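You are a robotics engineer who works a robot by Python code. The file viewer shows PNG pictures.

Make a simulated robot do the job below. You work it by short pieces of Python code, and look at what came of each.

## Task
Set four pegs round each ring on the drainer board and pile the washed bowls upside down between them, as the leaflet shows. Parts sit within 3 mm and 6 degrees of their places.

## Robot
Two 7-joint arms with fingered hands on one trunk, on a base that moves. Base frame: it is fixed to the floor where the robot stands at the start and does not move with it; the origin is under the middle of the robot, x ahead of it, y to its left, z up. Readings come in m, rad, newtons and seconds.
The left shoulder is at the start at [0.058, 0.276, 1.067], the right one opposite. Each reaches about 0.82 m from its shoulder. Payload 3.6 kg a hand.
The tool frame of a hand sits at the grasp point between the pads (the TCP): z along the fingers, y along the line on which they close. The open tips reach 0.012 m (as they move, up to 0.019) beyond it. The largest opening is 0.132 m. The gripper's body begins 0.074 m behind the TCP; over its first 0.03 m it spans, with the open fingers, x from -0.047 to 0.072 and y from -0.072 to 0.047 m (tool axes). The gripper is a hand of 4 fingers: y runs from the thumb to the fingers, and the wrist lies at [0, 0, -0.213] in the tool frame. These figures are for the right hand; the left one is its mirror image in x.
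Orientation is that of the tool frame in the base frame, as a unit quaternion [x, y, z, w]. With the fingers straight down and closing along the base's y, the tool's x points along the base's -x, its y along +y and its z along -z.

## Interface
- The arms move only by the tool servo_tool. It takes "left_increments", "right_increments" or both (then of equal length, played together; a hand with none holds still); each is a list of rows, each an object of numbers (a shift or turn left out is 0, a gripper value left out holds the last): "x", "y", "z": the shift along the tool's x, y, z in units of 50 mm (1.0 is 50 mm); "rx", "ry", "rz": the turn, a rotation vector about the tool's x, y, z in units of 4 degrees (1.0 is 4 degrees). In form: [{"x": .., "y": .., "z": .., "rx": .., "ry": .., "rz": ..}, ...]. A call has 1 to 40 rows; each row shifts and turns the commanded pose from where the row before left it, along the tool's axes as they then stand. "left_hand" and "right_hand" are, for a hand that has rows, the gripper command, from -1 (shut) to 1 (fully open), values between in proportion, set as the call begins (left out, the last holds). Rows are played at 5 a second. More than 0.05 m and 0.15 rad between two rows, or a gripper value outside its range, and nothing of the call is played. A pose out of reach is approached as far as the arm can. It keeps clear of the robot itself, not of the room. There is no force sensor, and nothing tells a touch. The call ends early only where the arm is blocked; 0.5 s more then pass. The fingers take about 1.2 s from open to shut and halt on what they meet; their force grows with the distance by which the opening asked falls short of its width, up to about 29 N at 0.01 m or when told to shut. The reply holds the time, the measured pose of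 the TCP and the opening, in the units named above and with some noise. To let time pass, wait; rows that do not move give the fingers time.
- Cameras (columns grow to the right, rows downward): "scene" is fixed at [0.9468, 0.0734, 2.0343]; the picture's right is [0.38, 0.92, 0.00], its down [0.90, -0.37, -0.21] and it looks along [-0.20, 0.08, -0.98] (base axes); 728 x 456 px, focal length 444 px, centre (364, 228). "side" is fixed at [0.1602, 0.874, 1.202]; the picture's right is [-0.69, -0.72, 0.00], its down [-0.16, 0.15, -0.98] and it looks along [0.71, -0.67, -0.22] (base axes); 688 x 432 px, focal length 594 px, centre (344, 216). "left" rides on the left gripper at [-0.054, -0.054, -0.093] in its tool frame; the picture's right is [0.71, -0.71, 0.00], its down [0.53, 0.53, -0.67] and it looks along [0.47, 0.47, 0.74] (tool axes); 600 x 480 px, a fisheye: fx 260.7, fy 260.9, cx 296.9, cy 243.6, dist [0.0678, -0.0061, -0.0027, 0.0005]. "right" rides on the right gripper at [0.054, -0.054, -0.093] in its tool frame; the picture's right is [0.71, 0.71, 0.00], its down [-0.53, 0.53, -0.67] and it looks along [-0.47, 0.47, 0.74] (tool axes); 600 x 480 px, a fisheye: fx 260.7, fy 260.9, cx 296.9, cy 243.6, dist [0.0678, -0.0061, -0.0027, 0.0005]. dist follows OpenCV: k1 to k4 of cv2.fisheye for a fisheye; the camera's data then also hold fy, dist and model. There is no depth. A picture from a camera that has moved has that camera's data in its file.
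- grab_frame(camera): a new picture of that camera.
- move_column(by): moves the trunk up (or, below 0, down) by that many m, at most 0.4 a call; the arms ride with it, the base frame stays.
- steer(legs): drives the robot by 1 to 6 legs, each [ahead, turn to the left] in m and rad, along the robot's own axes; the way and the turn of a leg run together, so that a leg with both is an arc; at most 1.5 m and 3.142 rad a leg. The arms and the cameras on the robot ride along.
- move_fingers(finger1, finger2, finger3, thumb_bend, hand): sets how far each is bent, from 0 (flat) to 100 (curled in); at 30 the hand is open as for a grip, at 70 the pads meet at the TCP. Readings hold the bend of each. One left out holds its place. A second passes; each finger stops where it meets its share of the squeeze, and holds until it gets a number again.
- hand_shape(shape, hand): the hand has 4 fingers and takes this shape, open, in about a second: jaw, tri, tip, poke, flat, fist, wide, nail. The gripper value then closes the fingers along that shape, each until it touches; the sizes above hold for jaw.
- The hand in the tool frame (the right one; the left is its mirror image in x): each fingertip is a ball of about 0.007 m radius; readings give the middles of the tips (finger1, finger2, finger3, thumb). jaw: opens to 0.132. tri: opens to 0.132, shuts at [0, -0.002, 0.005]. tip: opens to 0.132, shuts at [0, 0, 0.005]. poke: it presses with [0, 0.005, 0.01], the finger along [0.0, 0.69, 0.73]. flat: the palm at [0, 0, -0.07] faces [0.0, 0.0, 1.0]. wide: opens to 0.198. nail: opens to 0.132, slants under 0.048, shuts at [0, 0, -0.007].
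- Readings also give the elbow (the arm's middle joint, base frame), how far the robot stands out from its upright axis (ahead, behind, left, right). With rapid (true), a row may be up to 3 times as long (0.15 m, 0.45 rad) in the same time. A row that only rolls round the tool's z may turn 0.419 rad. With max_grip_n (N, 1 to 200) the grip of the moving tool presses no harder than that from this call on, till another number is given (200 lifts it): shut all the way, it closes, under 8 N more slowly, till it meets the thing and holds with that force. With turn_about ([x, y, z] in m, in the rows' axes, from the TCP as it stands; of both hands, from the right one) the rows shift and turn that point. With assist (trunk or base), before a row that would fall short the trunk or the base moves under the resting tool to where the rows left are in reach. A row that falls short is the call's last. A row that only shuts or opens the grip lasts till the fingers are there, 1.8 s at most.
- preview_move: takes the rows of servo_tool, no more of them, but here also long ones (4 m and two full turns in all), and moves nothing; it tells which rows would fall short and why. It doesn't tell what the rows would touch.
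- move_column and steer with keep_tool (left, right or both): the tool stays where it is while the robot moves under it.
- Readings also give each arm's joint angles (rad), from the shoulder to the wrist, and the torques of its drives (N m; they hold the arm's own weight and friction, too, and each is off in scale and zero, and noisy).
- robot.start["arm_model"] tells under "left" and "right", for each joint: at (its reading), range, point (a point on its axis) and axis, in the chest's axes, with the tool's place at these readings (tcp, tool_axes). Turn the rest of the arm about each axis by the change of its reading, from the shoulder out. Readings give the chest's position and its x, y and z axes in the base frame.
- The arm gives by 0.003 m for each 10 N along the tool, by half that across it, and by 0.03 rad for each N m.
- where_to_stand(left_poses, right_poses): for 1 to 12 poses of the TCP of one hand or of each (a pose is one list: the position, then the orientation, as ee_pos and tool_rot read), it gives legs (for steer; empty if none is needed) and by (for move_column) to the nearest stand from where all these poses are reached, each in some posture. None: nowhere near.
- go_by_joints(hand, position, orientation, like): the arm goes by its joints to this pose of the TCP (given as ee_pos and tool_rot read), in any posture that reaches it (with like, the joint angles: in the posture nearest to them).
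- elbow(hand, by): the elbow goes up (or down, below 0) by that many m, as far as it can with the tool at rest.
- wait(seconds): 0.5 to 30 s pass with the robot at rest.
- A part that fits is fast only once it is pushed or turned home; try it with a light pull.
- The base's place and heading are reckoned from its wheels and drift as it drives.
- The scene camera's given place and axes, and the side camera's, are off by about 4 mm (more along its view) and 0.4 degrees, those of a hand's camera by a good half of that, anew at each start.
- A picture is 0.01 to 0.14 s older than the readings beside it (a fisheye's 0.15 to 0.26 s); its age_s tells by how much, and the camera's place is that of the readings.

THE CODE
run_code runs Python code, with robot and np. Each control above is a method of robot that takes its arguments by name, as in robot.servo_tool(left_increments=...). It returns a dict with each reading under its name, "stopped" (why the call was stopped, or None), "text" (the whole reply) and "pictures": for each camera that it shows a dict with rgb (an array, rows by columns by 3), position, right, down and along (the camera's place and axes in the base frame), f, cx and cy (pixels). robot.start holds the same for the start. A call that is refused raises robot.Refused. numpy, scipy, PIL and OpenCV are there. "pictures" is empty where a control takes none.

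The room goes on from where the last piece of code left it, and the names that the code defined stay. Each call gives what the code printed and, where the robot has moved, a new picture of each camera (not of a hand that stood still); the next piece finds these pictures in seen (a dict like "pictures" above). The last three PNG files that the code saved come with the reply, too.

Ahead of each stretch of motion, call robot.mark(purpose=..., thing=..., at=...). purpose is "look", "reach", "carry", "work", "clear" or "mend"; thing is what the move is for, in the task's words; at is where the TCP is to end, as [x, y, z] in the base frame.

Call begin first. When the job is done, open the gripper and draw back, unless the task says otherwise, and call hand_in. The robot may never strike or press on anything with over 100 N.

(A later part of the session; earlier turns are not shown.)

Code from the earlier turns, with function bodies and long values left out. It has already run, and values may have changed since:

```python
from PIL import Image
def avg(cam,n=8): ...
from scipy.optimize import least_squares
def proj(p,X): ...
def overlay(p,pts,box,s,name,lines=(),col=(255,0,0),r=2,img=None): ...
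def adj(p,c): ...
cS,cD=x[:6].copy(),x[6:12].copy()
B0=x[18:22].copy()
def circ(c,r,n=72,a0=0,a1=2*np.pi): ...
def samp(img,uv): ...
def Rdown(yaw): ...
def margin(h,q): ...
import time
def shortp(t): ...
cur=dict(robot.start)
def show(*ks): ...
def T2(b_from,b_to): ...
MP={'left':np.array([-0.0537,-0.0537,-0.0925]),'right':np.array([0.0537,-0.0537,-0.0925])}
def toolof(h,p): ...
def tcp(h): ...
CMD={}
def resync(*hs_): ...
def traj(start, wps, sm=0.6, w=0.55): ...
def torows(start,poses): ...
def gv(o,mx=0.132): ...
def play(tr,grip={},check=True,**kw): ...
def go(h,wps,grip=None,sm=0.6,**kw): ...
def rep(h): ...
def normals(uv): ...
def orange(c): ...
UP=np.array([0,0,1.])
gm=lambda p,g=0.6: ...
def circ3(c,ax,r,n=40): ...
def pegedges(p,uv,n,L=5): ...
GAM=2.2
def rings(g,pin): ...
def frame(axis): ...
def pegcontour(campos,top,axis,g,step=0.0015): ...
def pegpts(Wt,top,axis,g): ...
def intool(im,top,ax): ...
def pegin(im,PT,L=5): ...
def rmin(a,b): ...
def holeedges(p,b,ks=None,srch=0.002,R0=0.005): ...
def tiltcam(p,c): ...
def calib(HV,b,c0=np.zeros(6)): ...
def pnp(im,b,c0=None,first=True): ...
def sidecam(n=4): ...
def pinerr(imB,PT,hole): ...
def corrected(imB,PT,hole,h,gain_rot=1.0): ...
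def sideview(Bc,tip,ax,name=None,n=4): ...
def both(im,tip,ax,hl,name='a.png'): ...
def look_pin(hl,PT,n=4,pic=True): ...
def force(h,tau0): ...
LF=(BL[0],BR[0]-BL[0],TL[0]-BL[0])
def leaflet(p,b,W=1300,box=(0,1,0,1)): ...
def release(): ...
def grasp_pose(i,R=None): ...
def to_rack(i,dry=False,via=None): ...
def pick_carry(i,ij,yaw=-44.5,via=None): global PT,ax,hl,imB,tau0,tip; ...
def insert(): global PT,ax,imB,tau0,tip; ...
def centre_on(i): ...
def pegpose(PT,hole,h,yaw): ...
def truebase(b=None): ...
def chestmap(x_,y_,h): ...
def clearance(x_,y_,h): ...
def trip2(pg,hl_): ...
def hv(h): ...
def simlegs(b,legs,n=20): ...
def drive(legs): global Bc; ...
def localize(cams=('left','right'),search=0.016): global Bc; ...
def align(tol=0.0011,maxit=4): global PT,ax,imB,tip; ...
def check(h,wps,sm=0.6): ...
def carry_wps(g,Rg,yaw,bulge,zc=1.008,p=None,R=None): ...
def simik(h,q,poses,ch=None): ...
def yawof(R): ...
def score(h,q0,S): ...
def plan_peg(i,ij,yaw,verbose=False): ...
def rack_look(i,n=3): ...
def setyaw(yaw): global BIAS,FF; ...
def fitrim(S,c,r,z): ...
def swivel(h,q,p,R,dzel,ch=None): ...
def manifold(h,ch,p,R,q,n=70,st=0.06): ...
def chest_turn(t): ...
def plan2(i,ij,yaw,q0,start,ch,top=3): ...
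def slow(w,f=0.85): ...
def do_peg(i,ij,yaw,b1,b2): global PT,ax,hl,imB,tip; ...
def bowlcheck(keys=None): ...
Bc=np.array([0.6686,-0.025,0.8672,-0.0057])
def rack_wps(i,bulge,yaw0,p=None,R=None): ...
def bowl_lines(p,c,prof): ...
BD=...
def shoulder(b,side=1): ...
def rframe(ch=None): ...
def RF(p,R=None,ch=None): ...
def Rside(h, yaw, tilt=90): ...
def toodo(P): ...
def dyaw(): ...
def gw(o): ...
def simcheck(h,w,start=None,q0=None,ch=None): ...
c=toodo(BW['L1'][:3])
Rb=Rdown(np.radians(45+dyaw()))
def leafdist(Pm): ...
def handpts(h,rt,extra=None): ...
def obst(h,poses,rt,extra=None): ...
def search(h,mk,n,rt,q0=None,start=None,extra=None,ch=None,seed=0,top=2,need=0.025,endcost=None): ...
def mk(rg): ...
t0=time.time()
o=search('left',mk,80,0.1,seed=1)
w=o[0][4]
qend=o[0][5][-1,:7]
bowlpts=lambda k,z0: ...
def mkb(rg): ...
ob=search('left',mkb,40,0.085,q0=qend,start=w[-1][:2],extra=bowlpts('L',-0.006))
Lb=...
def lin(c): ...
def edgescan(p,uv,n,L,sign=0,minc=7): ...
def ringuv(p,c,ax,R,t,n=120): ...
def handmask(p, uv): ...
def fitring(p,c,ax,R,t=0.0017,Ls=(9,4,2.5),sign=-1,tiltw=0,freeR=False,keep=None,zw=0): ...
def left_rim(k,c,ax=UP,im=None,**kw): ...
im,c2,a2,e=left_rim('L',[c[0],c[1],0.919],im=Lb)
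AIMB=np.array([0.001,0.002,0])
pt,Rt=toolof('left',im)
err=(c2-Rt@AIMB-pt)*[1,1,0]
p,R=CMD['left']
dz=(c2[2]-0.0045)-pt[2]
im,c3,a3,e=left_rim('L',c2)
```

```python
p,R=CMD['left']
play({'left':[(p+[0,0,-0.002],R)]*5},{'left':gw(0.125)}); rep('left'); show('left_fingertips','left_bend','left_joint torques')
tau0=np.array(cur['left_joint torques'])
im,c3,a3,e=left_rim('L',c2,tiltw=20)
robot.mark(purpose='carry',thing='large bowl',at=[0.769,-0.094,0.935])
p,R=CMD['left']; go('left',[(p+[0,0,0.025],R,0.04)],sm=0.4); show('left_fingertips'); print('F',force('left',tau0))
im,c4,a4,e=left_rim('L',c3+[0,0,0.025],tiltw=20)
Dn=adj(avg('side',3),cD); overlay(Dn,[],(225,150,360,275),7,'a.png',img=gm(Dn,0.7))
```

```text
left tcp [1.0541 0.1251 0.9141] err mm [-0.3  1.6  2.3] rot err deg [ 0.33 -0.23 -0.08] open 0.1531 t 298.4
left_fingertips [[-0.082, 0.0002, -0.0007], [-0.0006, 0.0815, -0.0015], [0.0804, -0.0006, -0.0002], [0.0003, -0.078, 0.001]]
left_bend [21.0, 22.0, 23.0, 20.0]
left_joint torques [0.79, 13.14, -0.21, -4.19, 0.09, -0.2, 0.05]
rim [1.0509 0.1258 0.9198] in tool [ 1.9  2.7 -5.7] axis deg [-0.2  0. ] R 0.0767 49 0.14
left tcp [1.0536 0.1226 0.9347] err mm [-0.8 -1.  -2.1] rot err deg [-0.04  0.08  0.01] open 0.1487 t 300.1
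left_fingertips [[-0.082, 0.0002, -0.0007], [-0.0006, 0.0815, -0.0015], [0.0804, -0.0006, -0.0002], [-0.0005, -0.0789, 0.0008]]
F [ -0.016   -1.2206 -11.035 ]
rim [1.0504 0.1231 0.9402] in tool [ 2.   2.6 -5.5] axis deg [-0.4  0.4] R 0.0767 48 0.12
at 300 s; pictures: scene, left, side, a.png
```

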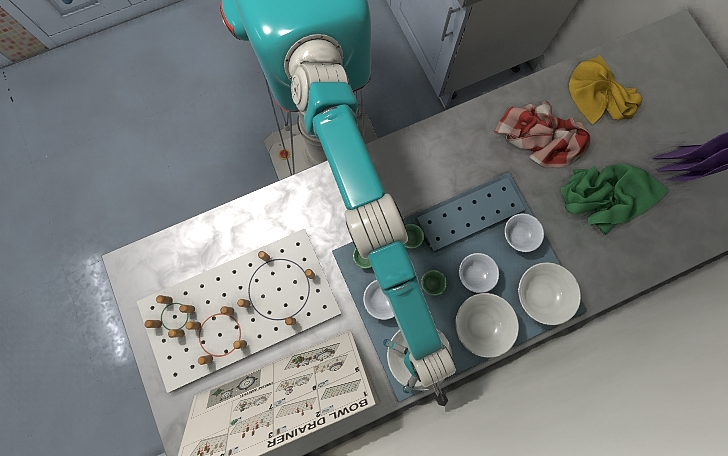

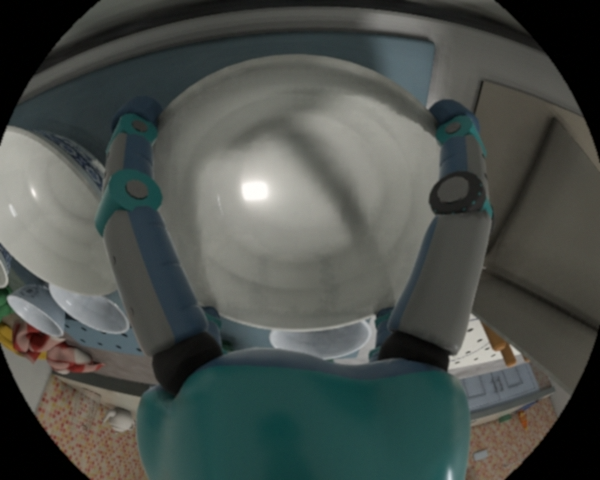

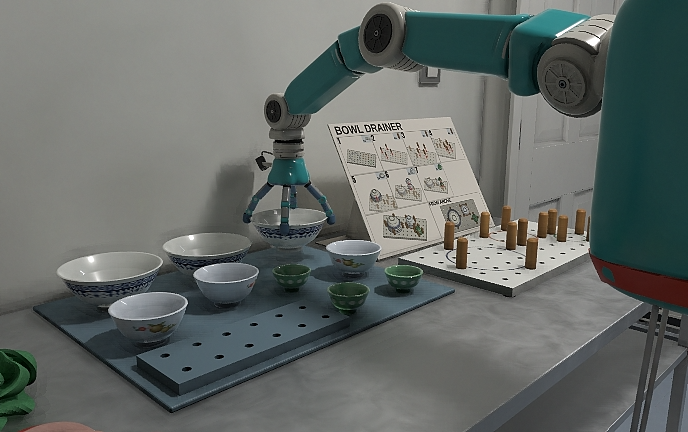

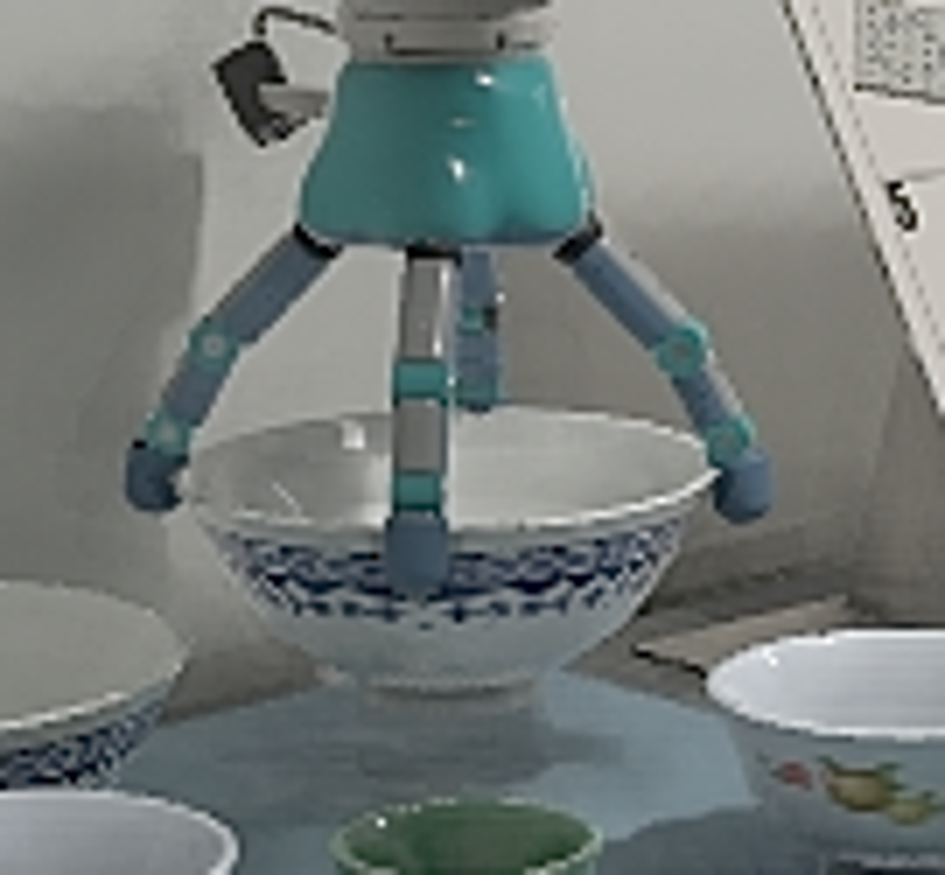

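```python
pt,Rt=toolof('left',im); BT=dict(c=Rt.T@(c4-pt),ax=Rt.T@a4)
def mkb(rg):
    e,Re=RF([0.45,0.27,1.07],Rdown(np.radians(50)))
    return [([c[0],c[1],0.995],Rb,0.08),([rg.uniform(0.85,0.95),rg.uniform(0.05,0.13),1.02],Rb,0.15),([rg.uniform(0.7,0.84),rg.uniform(-0.22,-0.08),1.04],Rdown(np.radians(5)),0.17),(e,Re,0.17)]
ob=search('left',mkb,50,0.085,extra=bowlpts('L',-0.006),need=0.035)
go('left',ob[0][4],sm=0.8); show('left_joint angles')
def left_held(k,**kw):
    pt,Rt=tcp('left'); im,c_,a_,e=left_rim(k,pt+Rt@BT['c'],Rt@BT['ax'],tiltw=10,Ls=(5,3,2.5),**kw); pt,Rt=toolof('left',im); return dict(c=Rt.T@(c_-pt),ax=Rt.T@a_)
left_held('L')
tb=truebase()
for s,t in ((0.2,-22),(0.22,-20),(0.24,-19),(0.26,-17),(0.22,-23)):
    e,mc=simlegs(tb,[[s,np.radians(t)]]); e2,mc2=simlegs(e,[[0,np.radians(25)-e[2]]],60); print(s,t,round(mc,3),round(mc2,3),e2,shoulder(e2,-1))
```

```text
[0.23 0.13 0.2  0.04] [[1.05, 0.13, 1.0], [0.91, 0.1, 1.02], [0.82, -0.2, 1.04], [0.44, -0.27, 1.07]] [ 1.12  1.   -0.76  1.81 -1.64  1.88  0.28] elbow z 1.2
[0.25 0.11 0.2  0.05] [[1.05, 0.13, 1.0], [0.91, 0.13, 1.02], [0.83, -0.16, 1.04], [0.44, -0.27, 1.07]] [ 1.11  0.98 -0.73  1.81 -1.65  1.9   0.28] elbow z 1.19
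left tcp [ 0.4425 -0.2661  1.0705] err mm [-1.1  0.6  0.5] rot err deg [ 0.27 -0.17 -0.04] open 0.1483 t 307.4
left_joint angles [1.244, 1.086, -0.946, 1.822, -1.539, 1.751, 0.288]
rim [ 0.4424 -0.2632  1.0747] in tool [ 2.1  2.1 -4.2] axis deg [-0.5  0.5] R 0.0767 56 0.14
0.2 -22 0.011 0.02 [ 0.132  -0.0303  0.4363] [ 0.2713 -0.2771]
0.22 -20 0.017 0.023 [ 0.1314 -0.0508  0.4363] [ 0.2708 -0.2975]
0.24 -19 0.021 0.026 [ 0.1296 -0.0708  0.4363] [ 0.2689 -0.3175]
0.26 -17 0.027 0.026 [ 0.1302 -0.0914  0.4363] [ 0.2696 -0.3381]
0.22 -23 0.013 0.024 [ 0.1259 -0.0492  0.4363] [ 0.2652 -0.296 ]
at 307 s; pictures: scene, left, side
```

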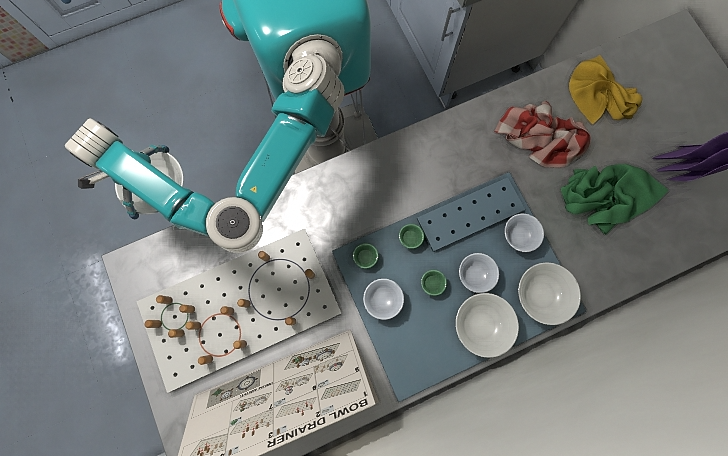

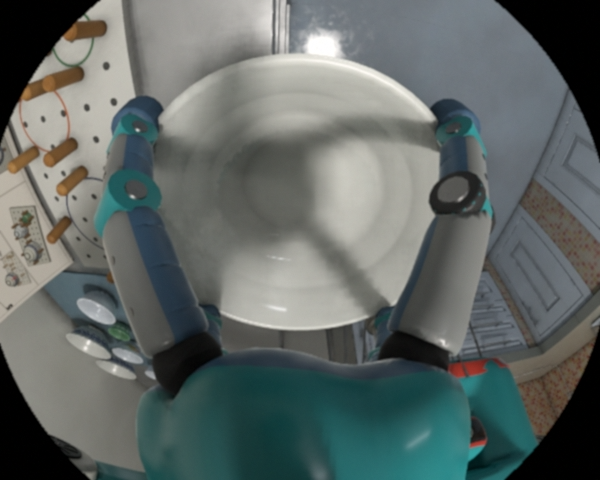

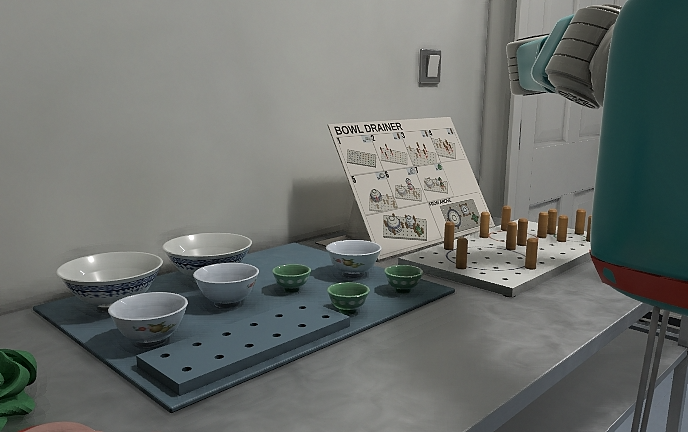

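```python
drive([[0.24,np.radians(-19)],[0,np.radians(25+19)-tb[2]]]); tb=localize(('right',),search=0.02); BT2=left_held('L')
```

```text
STOPPED: stopped in leg 2: the robot was blocked; the commanded pose is now the measured one
expected [ 0.1296 -0.0708  0.4363] min clearance 0.021 odometry [ 0.1882 -0.0998  0.36  ]
right [ 0.6668 -0.0204  0.8679 -0.0041] 29 0.16
base [ 0.1883 -0.11    0.3535] 20.3 clearance -0.001
rim [0.5108 0.2959 1.0715] in tool [ 1.7  1.4 -2.1] axis deg [-1.1  0.5] R 0.0767 49 0.2
at 316 s; pictures: scene, right, left, side
```

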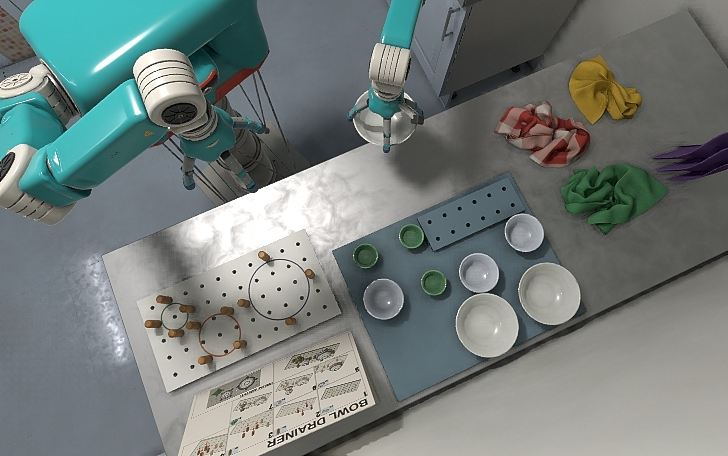

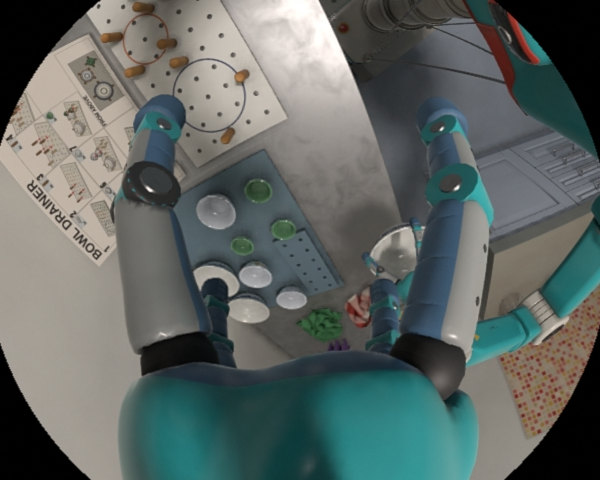

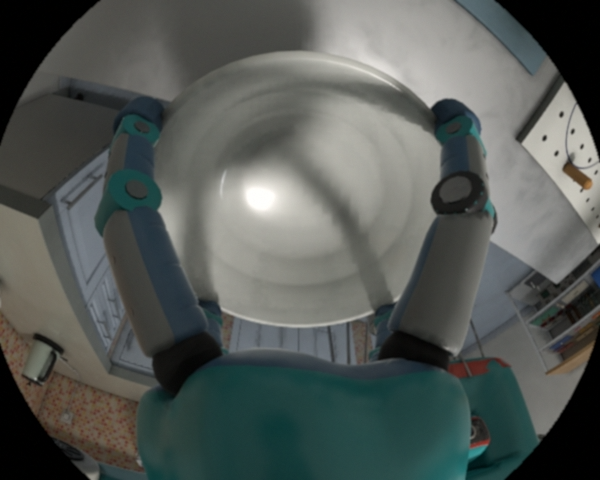

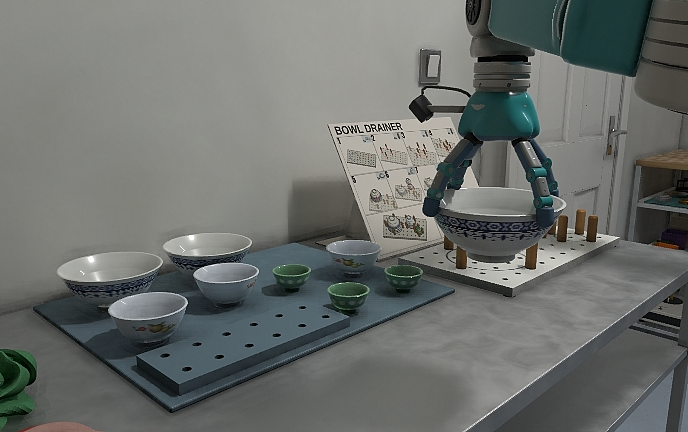

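```python
Dn=adj(avg('side',4),cD); overlay(Dn,[],(405,120,585,275),7,'a.png',img=gm(Dn,0.7))
show('left_fingertips','left_bend','left_opening','left_joint angles','right_joint angles','chest position')
imn=avg('left',4)
for nm,i_ in (('lifted',im),('now',imn)):
    pt,Rt=toolof('left',i_); left_rim('L',pt+Rt@BT['c'],Rt@BT['ax'],im=i_,tiltw=10,Ls=(6,3,2.5))
```

```text
left_fingertips [[-0.0808, 0.0003, -0.0007], [-0.0006, 0.0796, -0.0002], [0.0791, 0.001, 0.0007], [-0.0007, -0.0799, 0.0009]]
left_bend [22.0, 24.0, 24.0, 18.0]
left_opening 0.1469
left_joint angles [1.236, 1.103, -0.942, 1.829, -1.539, 1.747, 0.279]
right_joint angles [2.053, 0.625, -1.072, 1.26, 2.021, -2.009, -0.323]
chest position [0.1755, -0.1065, 1.2186]
rim [1.0504 0.1231 0.9403] in tool [ 2.   2.6 -5.6] axis deg [-0.4  0.5] R 0.0767 48 0.15
rim [0.5108 0.2959 1.0716] in tool [ 1.7  1.5 -2.1] axis deg [-1.1  0.5] R 0.0767 49 0.2
at 316 s; pictures: a.png
```

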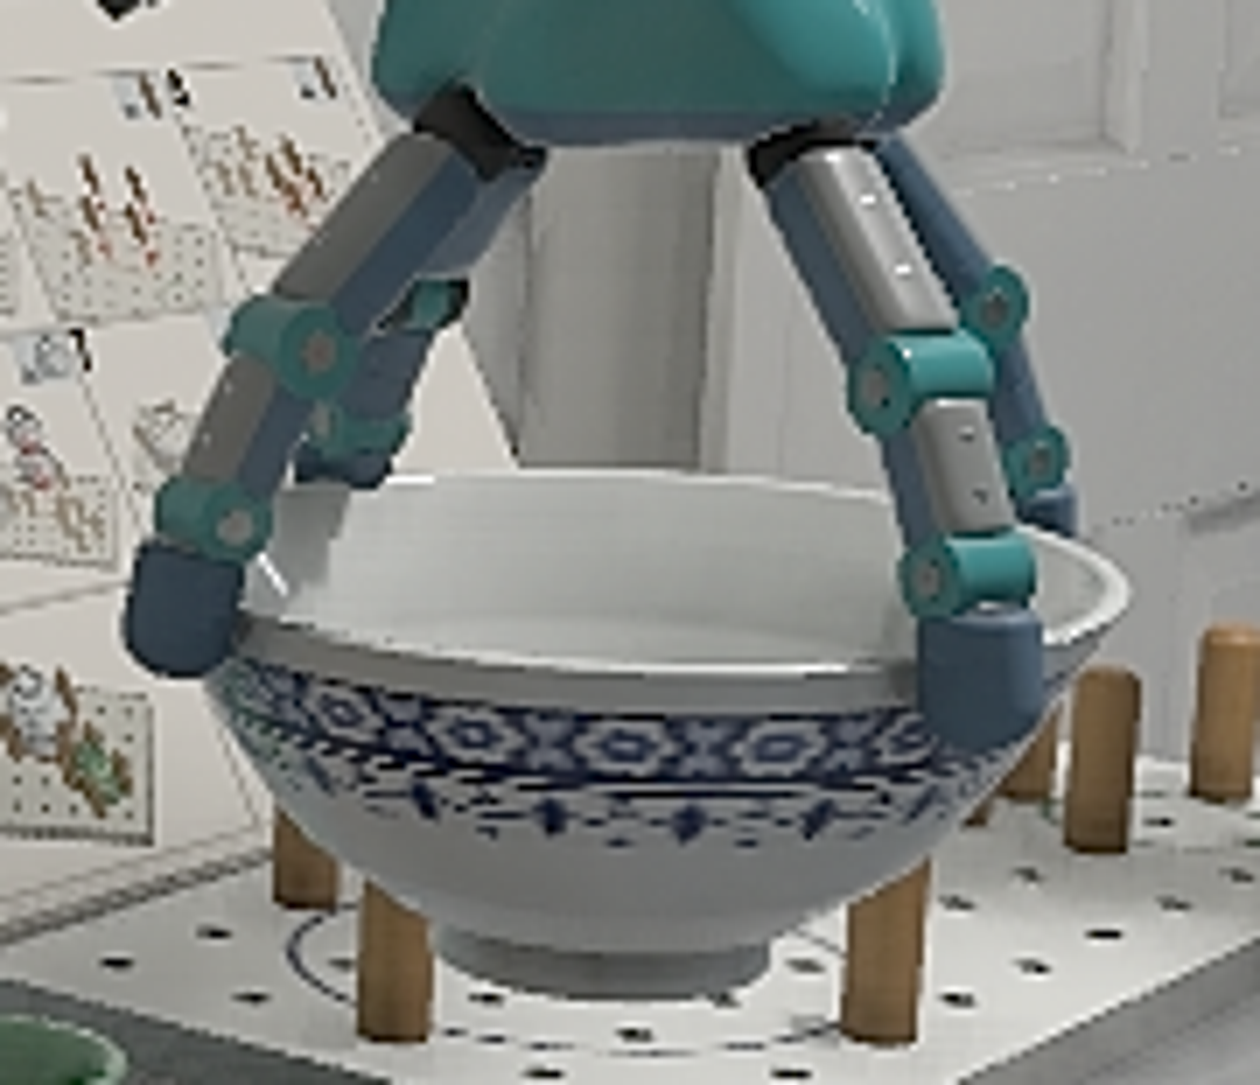

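```python
BT=BT2; resync()
HO=np.array([0.46,0.09,1.04])
def ho_left(yaw=45): return RF(HO,Rside('left',yaw))
def ho_right(k,gap,yaw=-20): return RF(HO-[0,BD[k]['H']-0.003+gap,0],Rside('right',yaw))
wl=[(*RF([0.46,0.17,1.06],Rside('left',47,50)),0.15),(*ho_left(),0.15)]
wr=[(*RF([0.43,-0.17,1.2],Rside('right',-10,40)),0.22),(*RF([0.46,-0.12,1.06],Rside('right',-20,85)),0.22),(*ho_right('L',0.035),0.15)]
simcheck('left',wl); simcheck('right',wr)
tl=traj(CMD['left'],wl,0.8); tr_=traj(CMD['right'],wr,0.6); print(len(tl),len(tr_))
def gapcheck(tl,tr_,k,rtl,rtr):
    n=max(len(tl),len(tr_)); out=[]
    for i in range(n):
        a=tl[min(i,len(tl)-1)]; b=tr_[min(i,len(tr_)-1)]
        A=a[0]+np.r_[handpts('left',rtl),bowlpts(k,-0.003),circ([0,0,BD[k]['H']*0.6],BD[k]['R']*0.75,12)]@a[1].T; B_=b[0]+handpts('right',rtr)@b[1].T
        out.append(np.linalg.norm(A[:,None]-B_[None],axis=2).min())
    return np.round(out,3)
print(gapcheck(tl,tr_,'L',0.08,0.05))
print(shortp(robot.preview_move(left_increments=torows(CMD['left'],tl+[tl[-1]]*(len(tr_)-len(tl))),right_increments=torows(CMD['right'],tr_))['text']))
```

```text
left margin 0.27 step 0.09 err 0.000 [ 0.53  0.6  -0.46  1.56 -0.91  1.05 -0.57] elbow min z 1.01
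right margin 0.01 step 0.12 err 0.000 [ 0.69  0.57 -0.73  1.55  2.34 -0.79 -1.07] elbow min z 1.03
19 21
[0.255 0.263 0.28  0.303 0.296 0.29  0.287 0.283 0.272 0.257 0.237 0.218 0.202 0.188 0.167 0.14  0.107 0.076 0.053 0.043 0.041]
OK
at 316 s; pictures: scene, side
```

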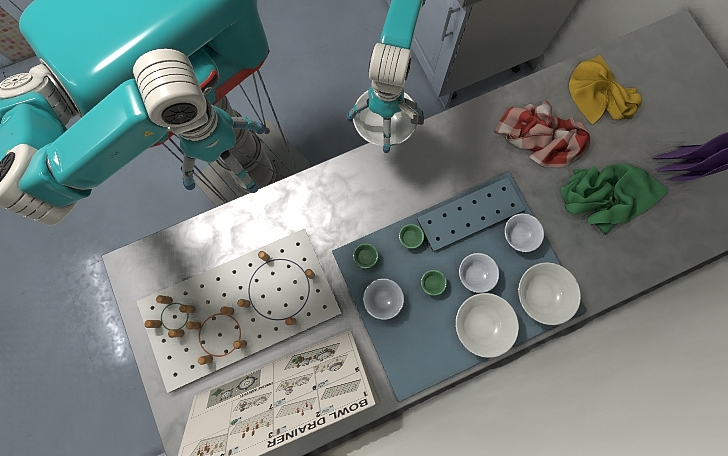

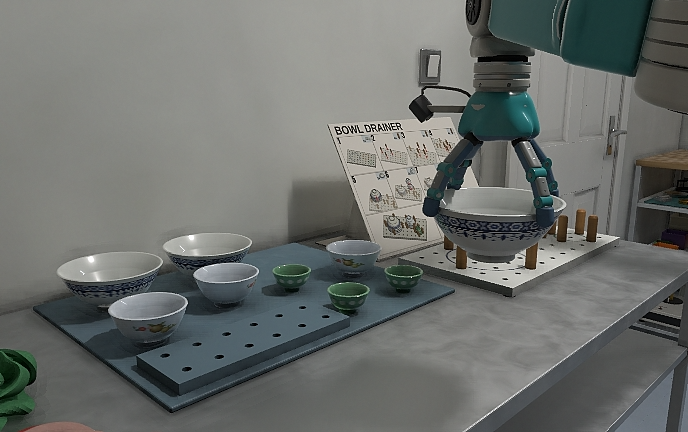

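```python
robot.mark(purpose='carry',thing='large bowl',at=[float(v) for v in ho_left()[0]])
play({'left':tl,'right':tr_},{'right':gv(0.078)},check=False); rep('left'); rep('right')
Ri=avg('right',3); BT=left_held('L')
def bowl_from_left(k):
    pt,Rt=tcp('left'); return pt+Rt@BT['c'],Rt@BT['ax']   # rim centre, axis from foot to rim
cb_,ab=bowl_from_left('L'); d=BD['L']
overlay(Ri,[],(100,40,500,360),3,'a.png',lines=[proj(Ri,circ3(cb_,ab,d['R'],90)),proj(Ri,circ3(cb_-ab*(d['H']-0.0017),ab,d['fr'],60))],img=gm(Ri,0.8))
```

```text
left tcp [0.5862 0.1229 1.0375] err mm [ 2.  -0.  -2.5] rot err deg [ 0.1   0.1  -0.04] open 0.1515 t 321.8
right tcp [0.6133 0.0261 1.0434] err mm [-1.9 -2.8  3.4] rot err deg [ 0.05 -0.17  0.24] open 0.078 t 321.8
rim [0.5835 0.1237 1.037 ] in tool [ 1.3  2.  -1.6] axis deg [-1.   0.3] R 0.0767 41 0.23
at 322 s; pictures: scene, right, left, side, a.png
```

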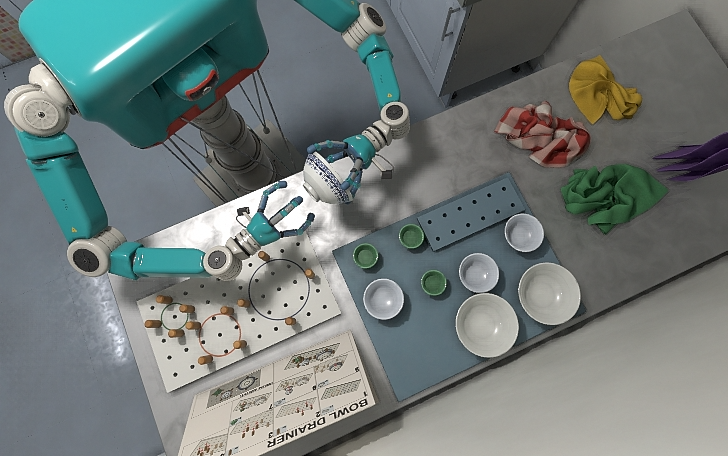

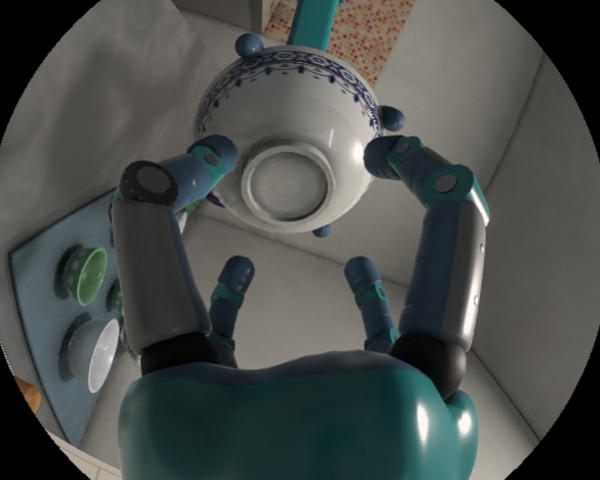

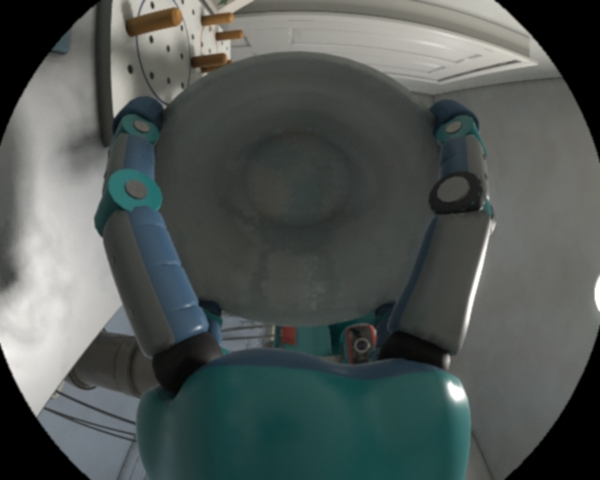

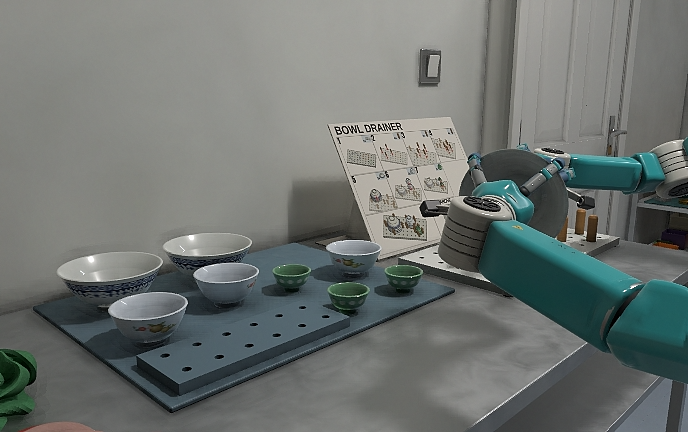

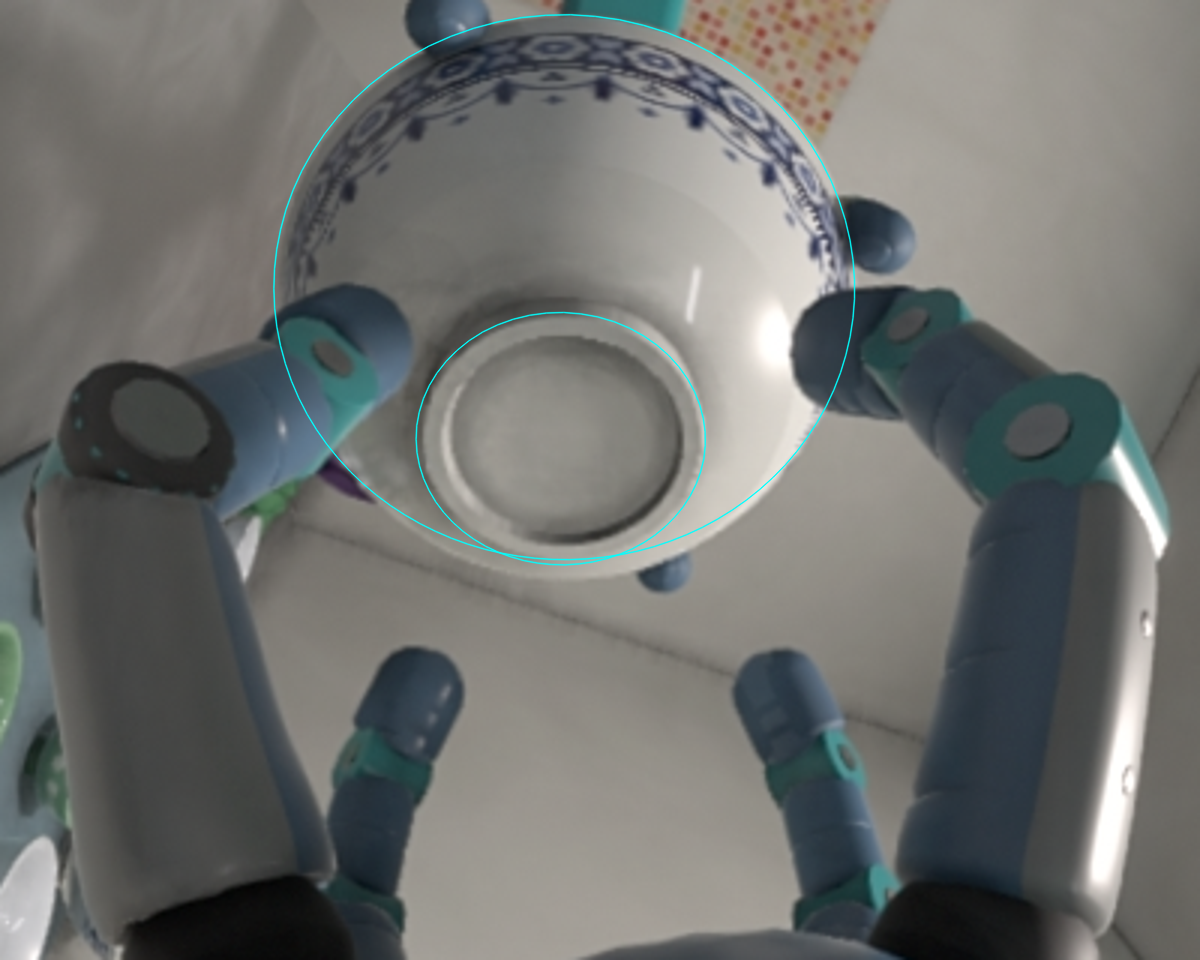

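```python
def intoolh(h,im,c,ax):
    pt,Rt=toolof(h,im); return (Rt.T@(c-pt)*1e3).round(1),np.degrees(Rt.T@ax)[:2].round(1)
def right_rim(k,c,ax,im,amax=100,**kw):
    pt,Rt=toolof('right',im); cam=im['position']-c; cam-=ax*(cam@ax); cam/=np.linalg.norm(cam)
    keep=lambda uv,rad: rad@cam>np.cos(np.radians(amax))
    return fitring(im,c,ax,BD[k]['R'],sign=0,keep=keep,**kw)
c5,a5,_,e,n,m=right_rim('L',cb_,ab,Ri,Ls=(4,2.5,2),tiltw=60)
foot=lambda k,c,ax: c-ax*(BD[k]['H']-0.0017)
print('from left',intoolh('right',Ri,foot('L',cb_,ab),ab),'from right',intoolh('right',Ri,foot('L',c5,a5),a5),n,m)
AIMR=np.array([0.0008,0.0008,0])
def right_to_foot(fc,ax,im,z):
    pt,Rt=toolof('right',im); dR=rmin(Rt[:,2],ax); pn=fc-dR@Rt@(AIMR+[0,0,z]); return CMD['right'][0]+pn-pt,dR@CMD['right'][1]
fc=(foot('L',cb_,ab)+foot('L',c5,a5))/2
p,R=right_to_foot(fc,ab,Ri,0.0); print(p-CMD['right'][0])
robot.mark(purpose='reach',thing='large bowl',at=[float(v) for v in p]); tauR=np.array(cur['right_joint torques'])
go('right',[(p-R[:,2]*0.015,R,0.06),(p,R,0.035)],sm=0.4,check=False); print('F',force('right',tauR))
Ri=avg('right',3); BT=left_held('L'); cb_,ab=bowl_from_left('L'); print('from left',intoolh('right',Ri,foot('L',cb_,ab),ab))
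c5,a5,_,e,n,m=right_rim('L',cb_,ab,Ri,Ls=(4,2.5,2),tiltw=60); print('from right',intoolh('right',Ri,foot('L',c5,a5),a5),n,m)
overlay(Ri,e,(100,40,500,360),3,'a.png',lines=[proj(Ri,circ3(c5,a5,d['R'],90)),proj(Ri,circ3(foot('L',c5,a5),a5,d['fr'],60))],img=gm(Ri,0.8))
Sn=avg('scene',3); overlay(Sn,[],(260,130,380,230),8,'b.png')
```

```text
from left (array([-3.5, -4.5, 36.7]), array([-1. , -0.5])) from right (array([-3.1, -3.8, 38.7]), array([-1. , -0.5])) 45 0.1675300933033936
[-0.0098  0.0364 -0.0061]
right tcp [0.6039 0.0622 1.0373] err mm [-1.5 -3.1  3.4] rot err deg [0.15 0.   0.02] open 0.078 t 323.6
F [ 0.3579 -1.1179 -0.2616]
rim [0.5835 0.1237 1.037 ] in tool [ 1.3  2.  -1.6] axis deg [-1.1  0.4] R 0.0767 43 0.17
from left (array([ 0.9,  0.5, -0.6]), array([ 0.2, -0.3]))
from right (array([-0.5,  1.8,  1.9]), array([ 0.2, -0.4])) 46 0.17733214030944797
at 324 s; pictures: scene, right, side, a.png, b.png
```

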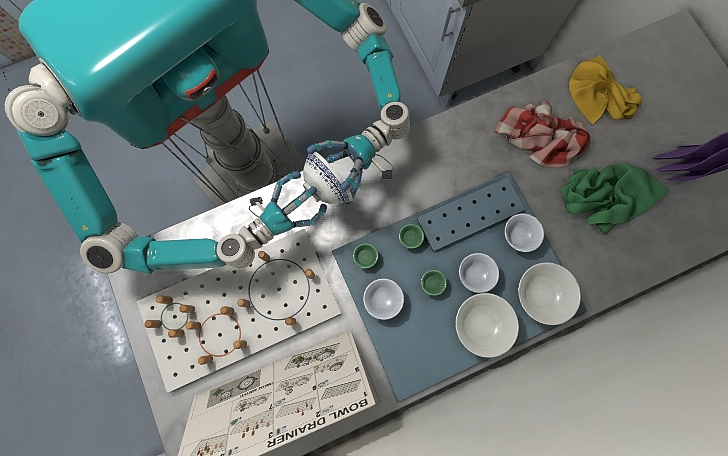

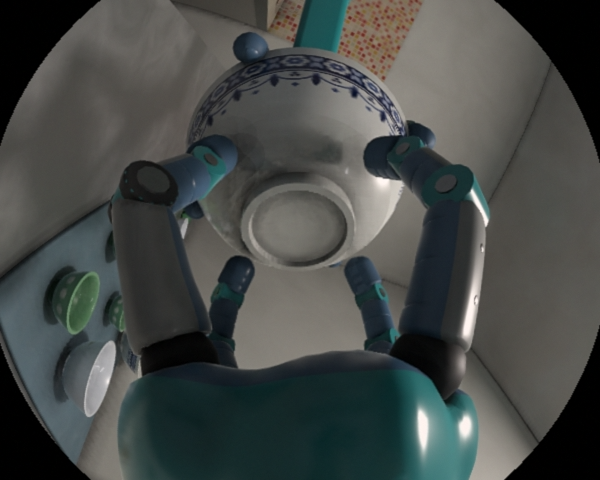

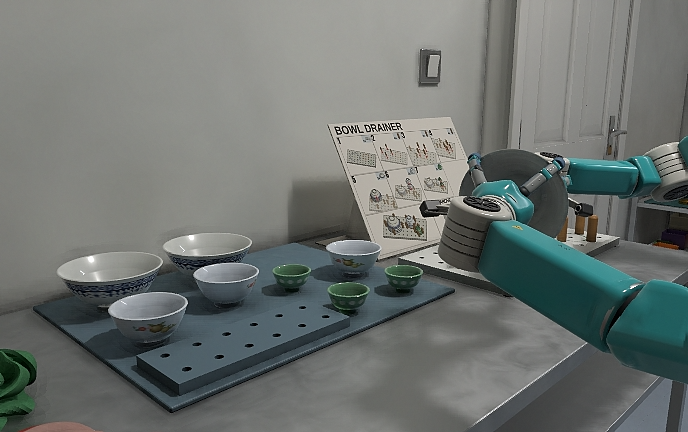

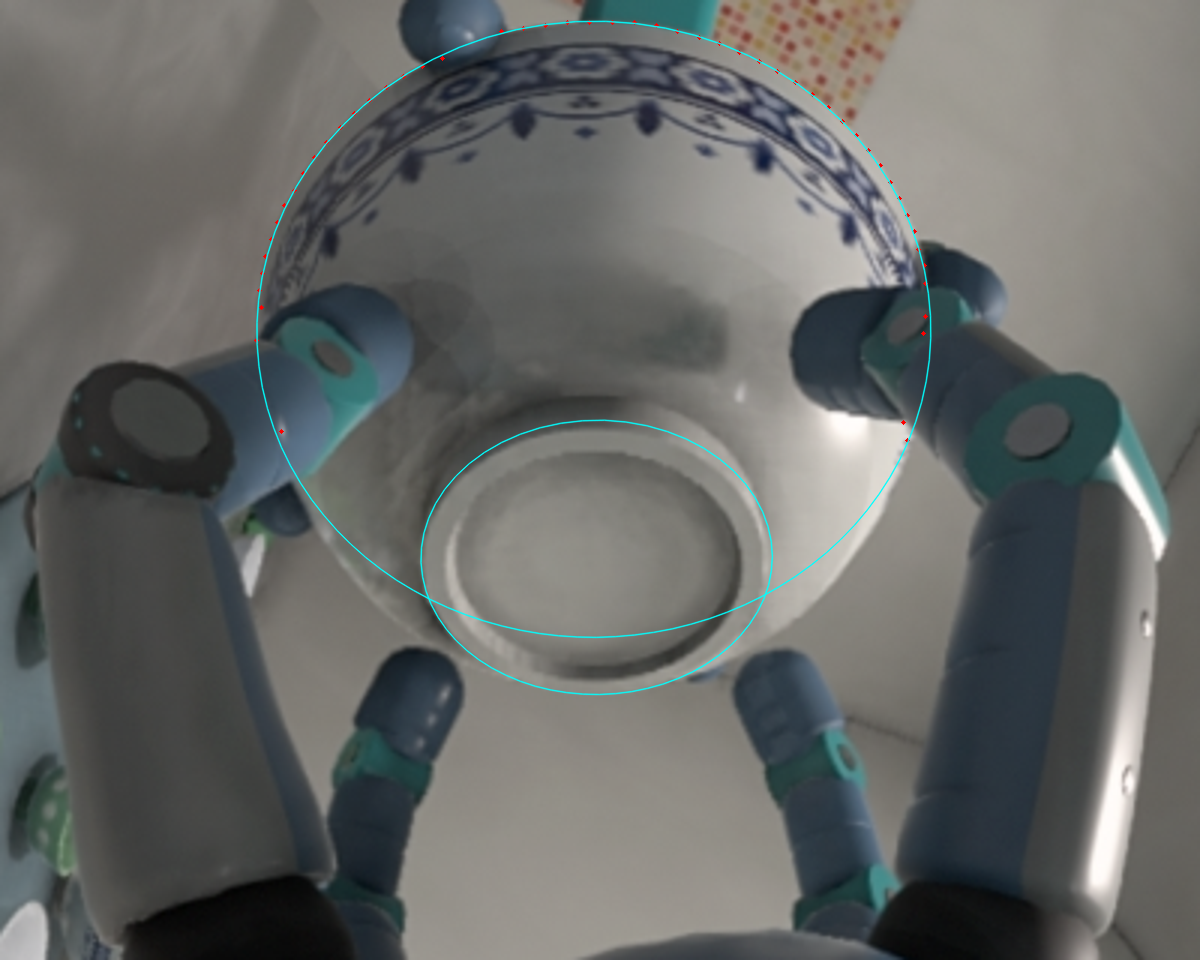

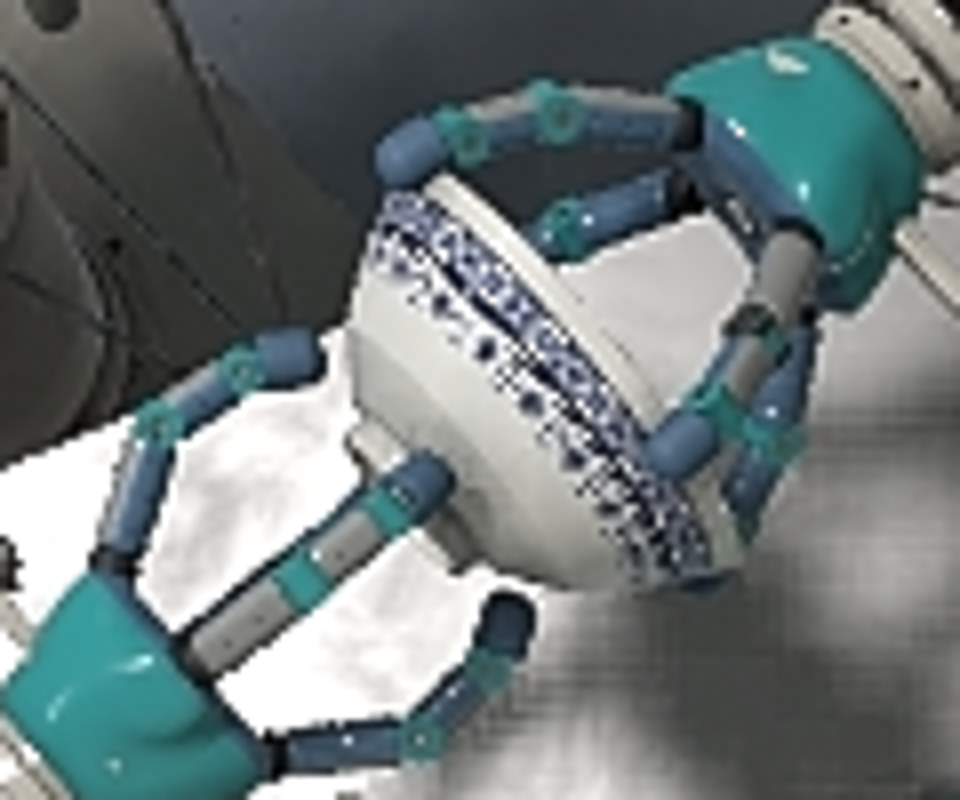

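```python
p,R=CMD['right']; tauL=np.array(cur['left_joint torques'])
play({'right':[(p+R[:,2]*0.001,R),(p+R[:,2]*0.0015,R)]+[(p+R[:,2]*0.0015,R)]*2},{'right':gv(0.03)},check=False); rep('right'); show('right_fingertips','right_bend','left_fingertips'); print('F',force('right',tauR),force('left',tauL))
Ri=avg('right',3); BT=left_held('L'); cb_,ab=bowl_from_left('L'); print('from left',intoolh('right',Ri,foot('L',cb_,ab),ab))
c5,a5,_,e,n,m=right_rim('L',cb_,ab,Ri,Ls=(4,2.5,2),tiltw=60); print('from right',intoolh('right',Ri,foot('L',c5,a5),a5),n,m)
a=overlay(Ri,[],(190,110,410,310),4,None,img=gm(Ri,0.8))
Sn=avg('scene',3); b=overlay(Sn,[],(275,150,350,225),10.67,None); Image.fromarray(np.hstack([a[:798],b[:798]])).save('a.png')
```

```text
right tcp [0.6043 0.061  1.0365] err mm [-0.6 -5.8  2.6] rot err deg [ 0.26 -0.06 -0.07] open 0.054 t 324.9
right_fingertips [[0.0319, -0.0003, 0.0048], [0.0, 0.0359, 0.0046], [-0.0359, 0.0004, 0.0051], [0.0003, -0.0303, 0.004]]
right_bend [55.0, 53.0, 52.0, 55.0]
left_fingertips [[-0.0808, 0.0003, -0.0007], [-0.0002, 0.0803, 0.0004], [0.0791, 0.001, 0.0007], [-0.0001, -0.0789, 0.0014]]
F [ 1.4036 -4.9276  0.0804] [-0.9506  3.0787 -0.2254]
rim [0.5824 0.1247 1.0364] in tool [ 1.4  2.  -1.8] axis deg [-1.   0.3] R 0.0767 43 0.23
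from left (array([1.8, 0.3, 2. ]), array([ 0.2, -0.4]))
from right (array([-0.2,  2.2,  2.8]), array([ 0.2, -0.4])) 50 0.1737247353801198
at 325 s; pictures: scene, right, left, side, a.png
```

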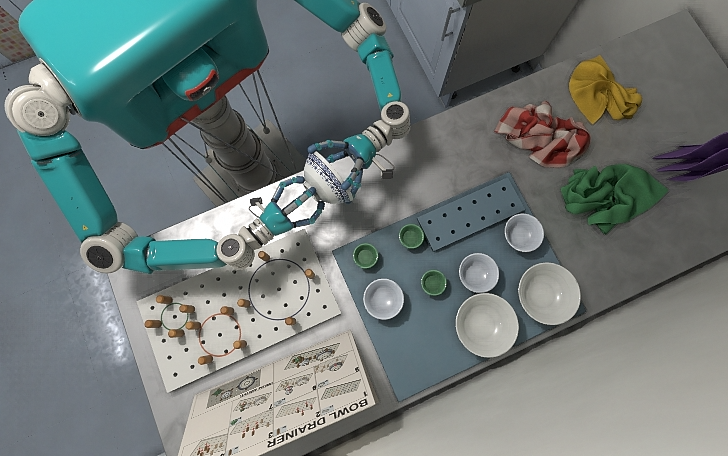

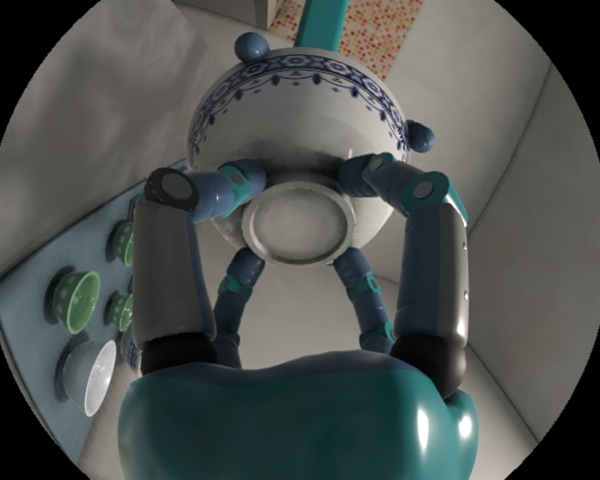

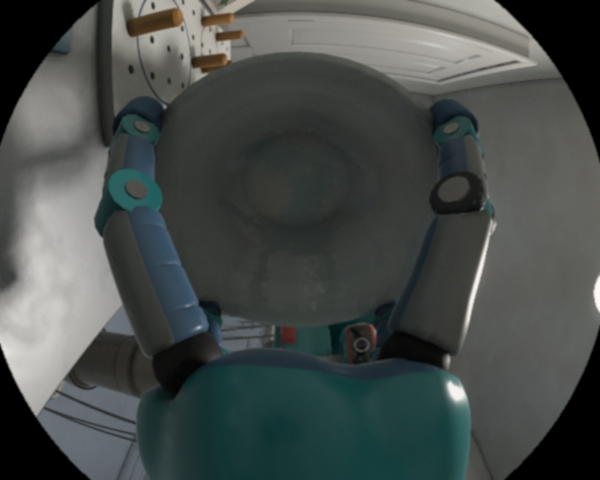

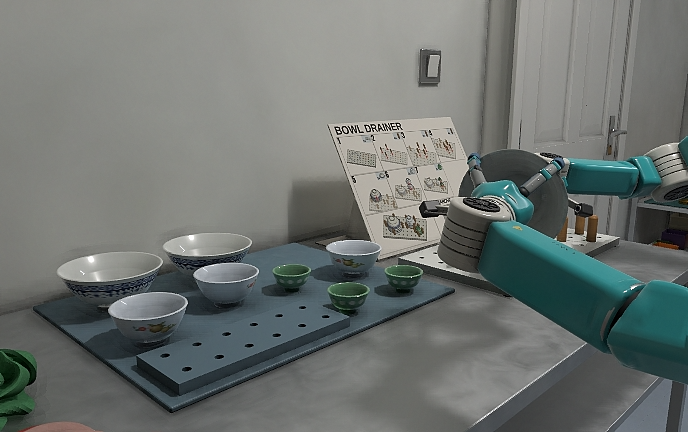

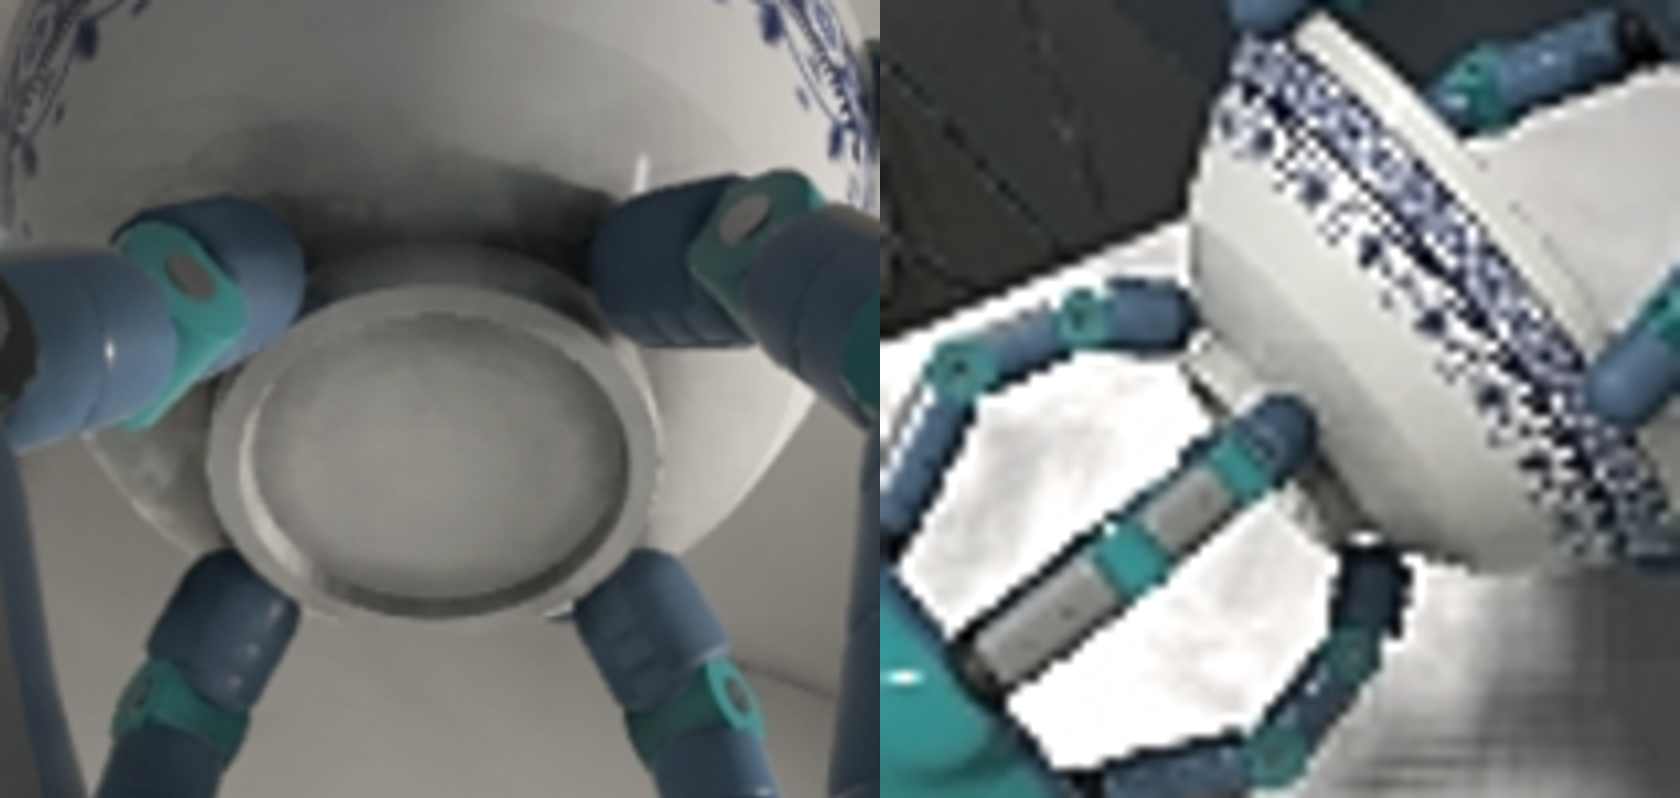

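```python
ptR,RtR=toolof('right',Ri); BR=dict(c=RtR.T@(c5-ptR),ax=RtR.T@a5)
def right_held(k,BR,n=3,tiltw=10,Ls=(4,2.5,2),amax=100):
    im=avg('right',n); pt,Rt=toolof('right',im); c_,a_,_,e,nn,m=right_rim(k,pt+Rt@BR['c'],Rt@BR['ax'],im,Ls=Ls,tiltw=tiltw,amax=amax)
    print('rim in right tool',*intoolh('right',im,c_,a_),'foot',intoolh('right',im,foot(k,c_,a_),a_)[0],nn,round(m,2)); return dict(c=Rt.T@(c_-pt),ax=Rt.T@a_),im,e
p,R=CMD['left']; pr,Rr=CMD['right']
robot.mark(purpose='clear',thing='large bowl',at=[float(v) for v in p-R[:,2]*0.04])
tl=[(p,R)]*3+traj((p,R),[(p-R[:,2]*0.035,R,0.08)],0.3)
play({'left':tl},{'left':gw(0.186)},check=False); rep('left'); rep('right'); show('right_fingertips')
Rprev=Ri; BR1,Ri,e=right_held('L',BR)
a=overlay(Ri,[],(190,110,410,310),3.5,None,img=gm(Ri,0.8)); b=overlay(Rprev,[],(190,110,410,310),3.5,None,img=gm(Rprev,0.8)); Image.fromarray(np.hstack([b,a])).save('a.png')
```

```text
left tcp [0.5749 0.1545 1.037 ] err mm [ 1.6 -1.6 -3. ] rot err deg [ 0.18 -0.23 -0.07] open 0.1884 t 327.6
right tcp [0.6035 0.0633 1.0344] err mm [-1.4 -3.5  0.5] rot err deg [-0.37 -0.1  -0.  ] open 0.0524 t 327.6
right_fingertips [[0.0286, -0.0002, 0.0036], [0.0, 0.0309, 0.0043], [-0.0359, 0.0004, 0.0051], [-0.0002, -0.0282, 0.0037]]
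rim in right tool [-2.2  1.3 66.8] [-0.  -0.5] foot [-2.2  1.8  1.5] 52 0.17
at 328 s; pictures: scene, left, side, a.png
```

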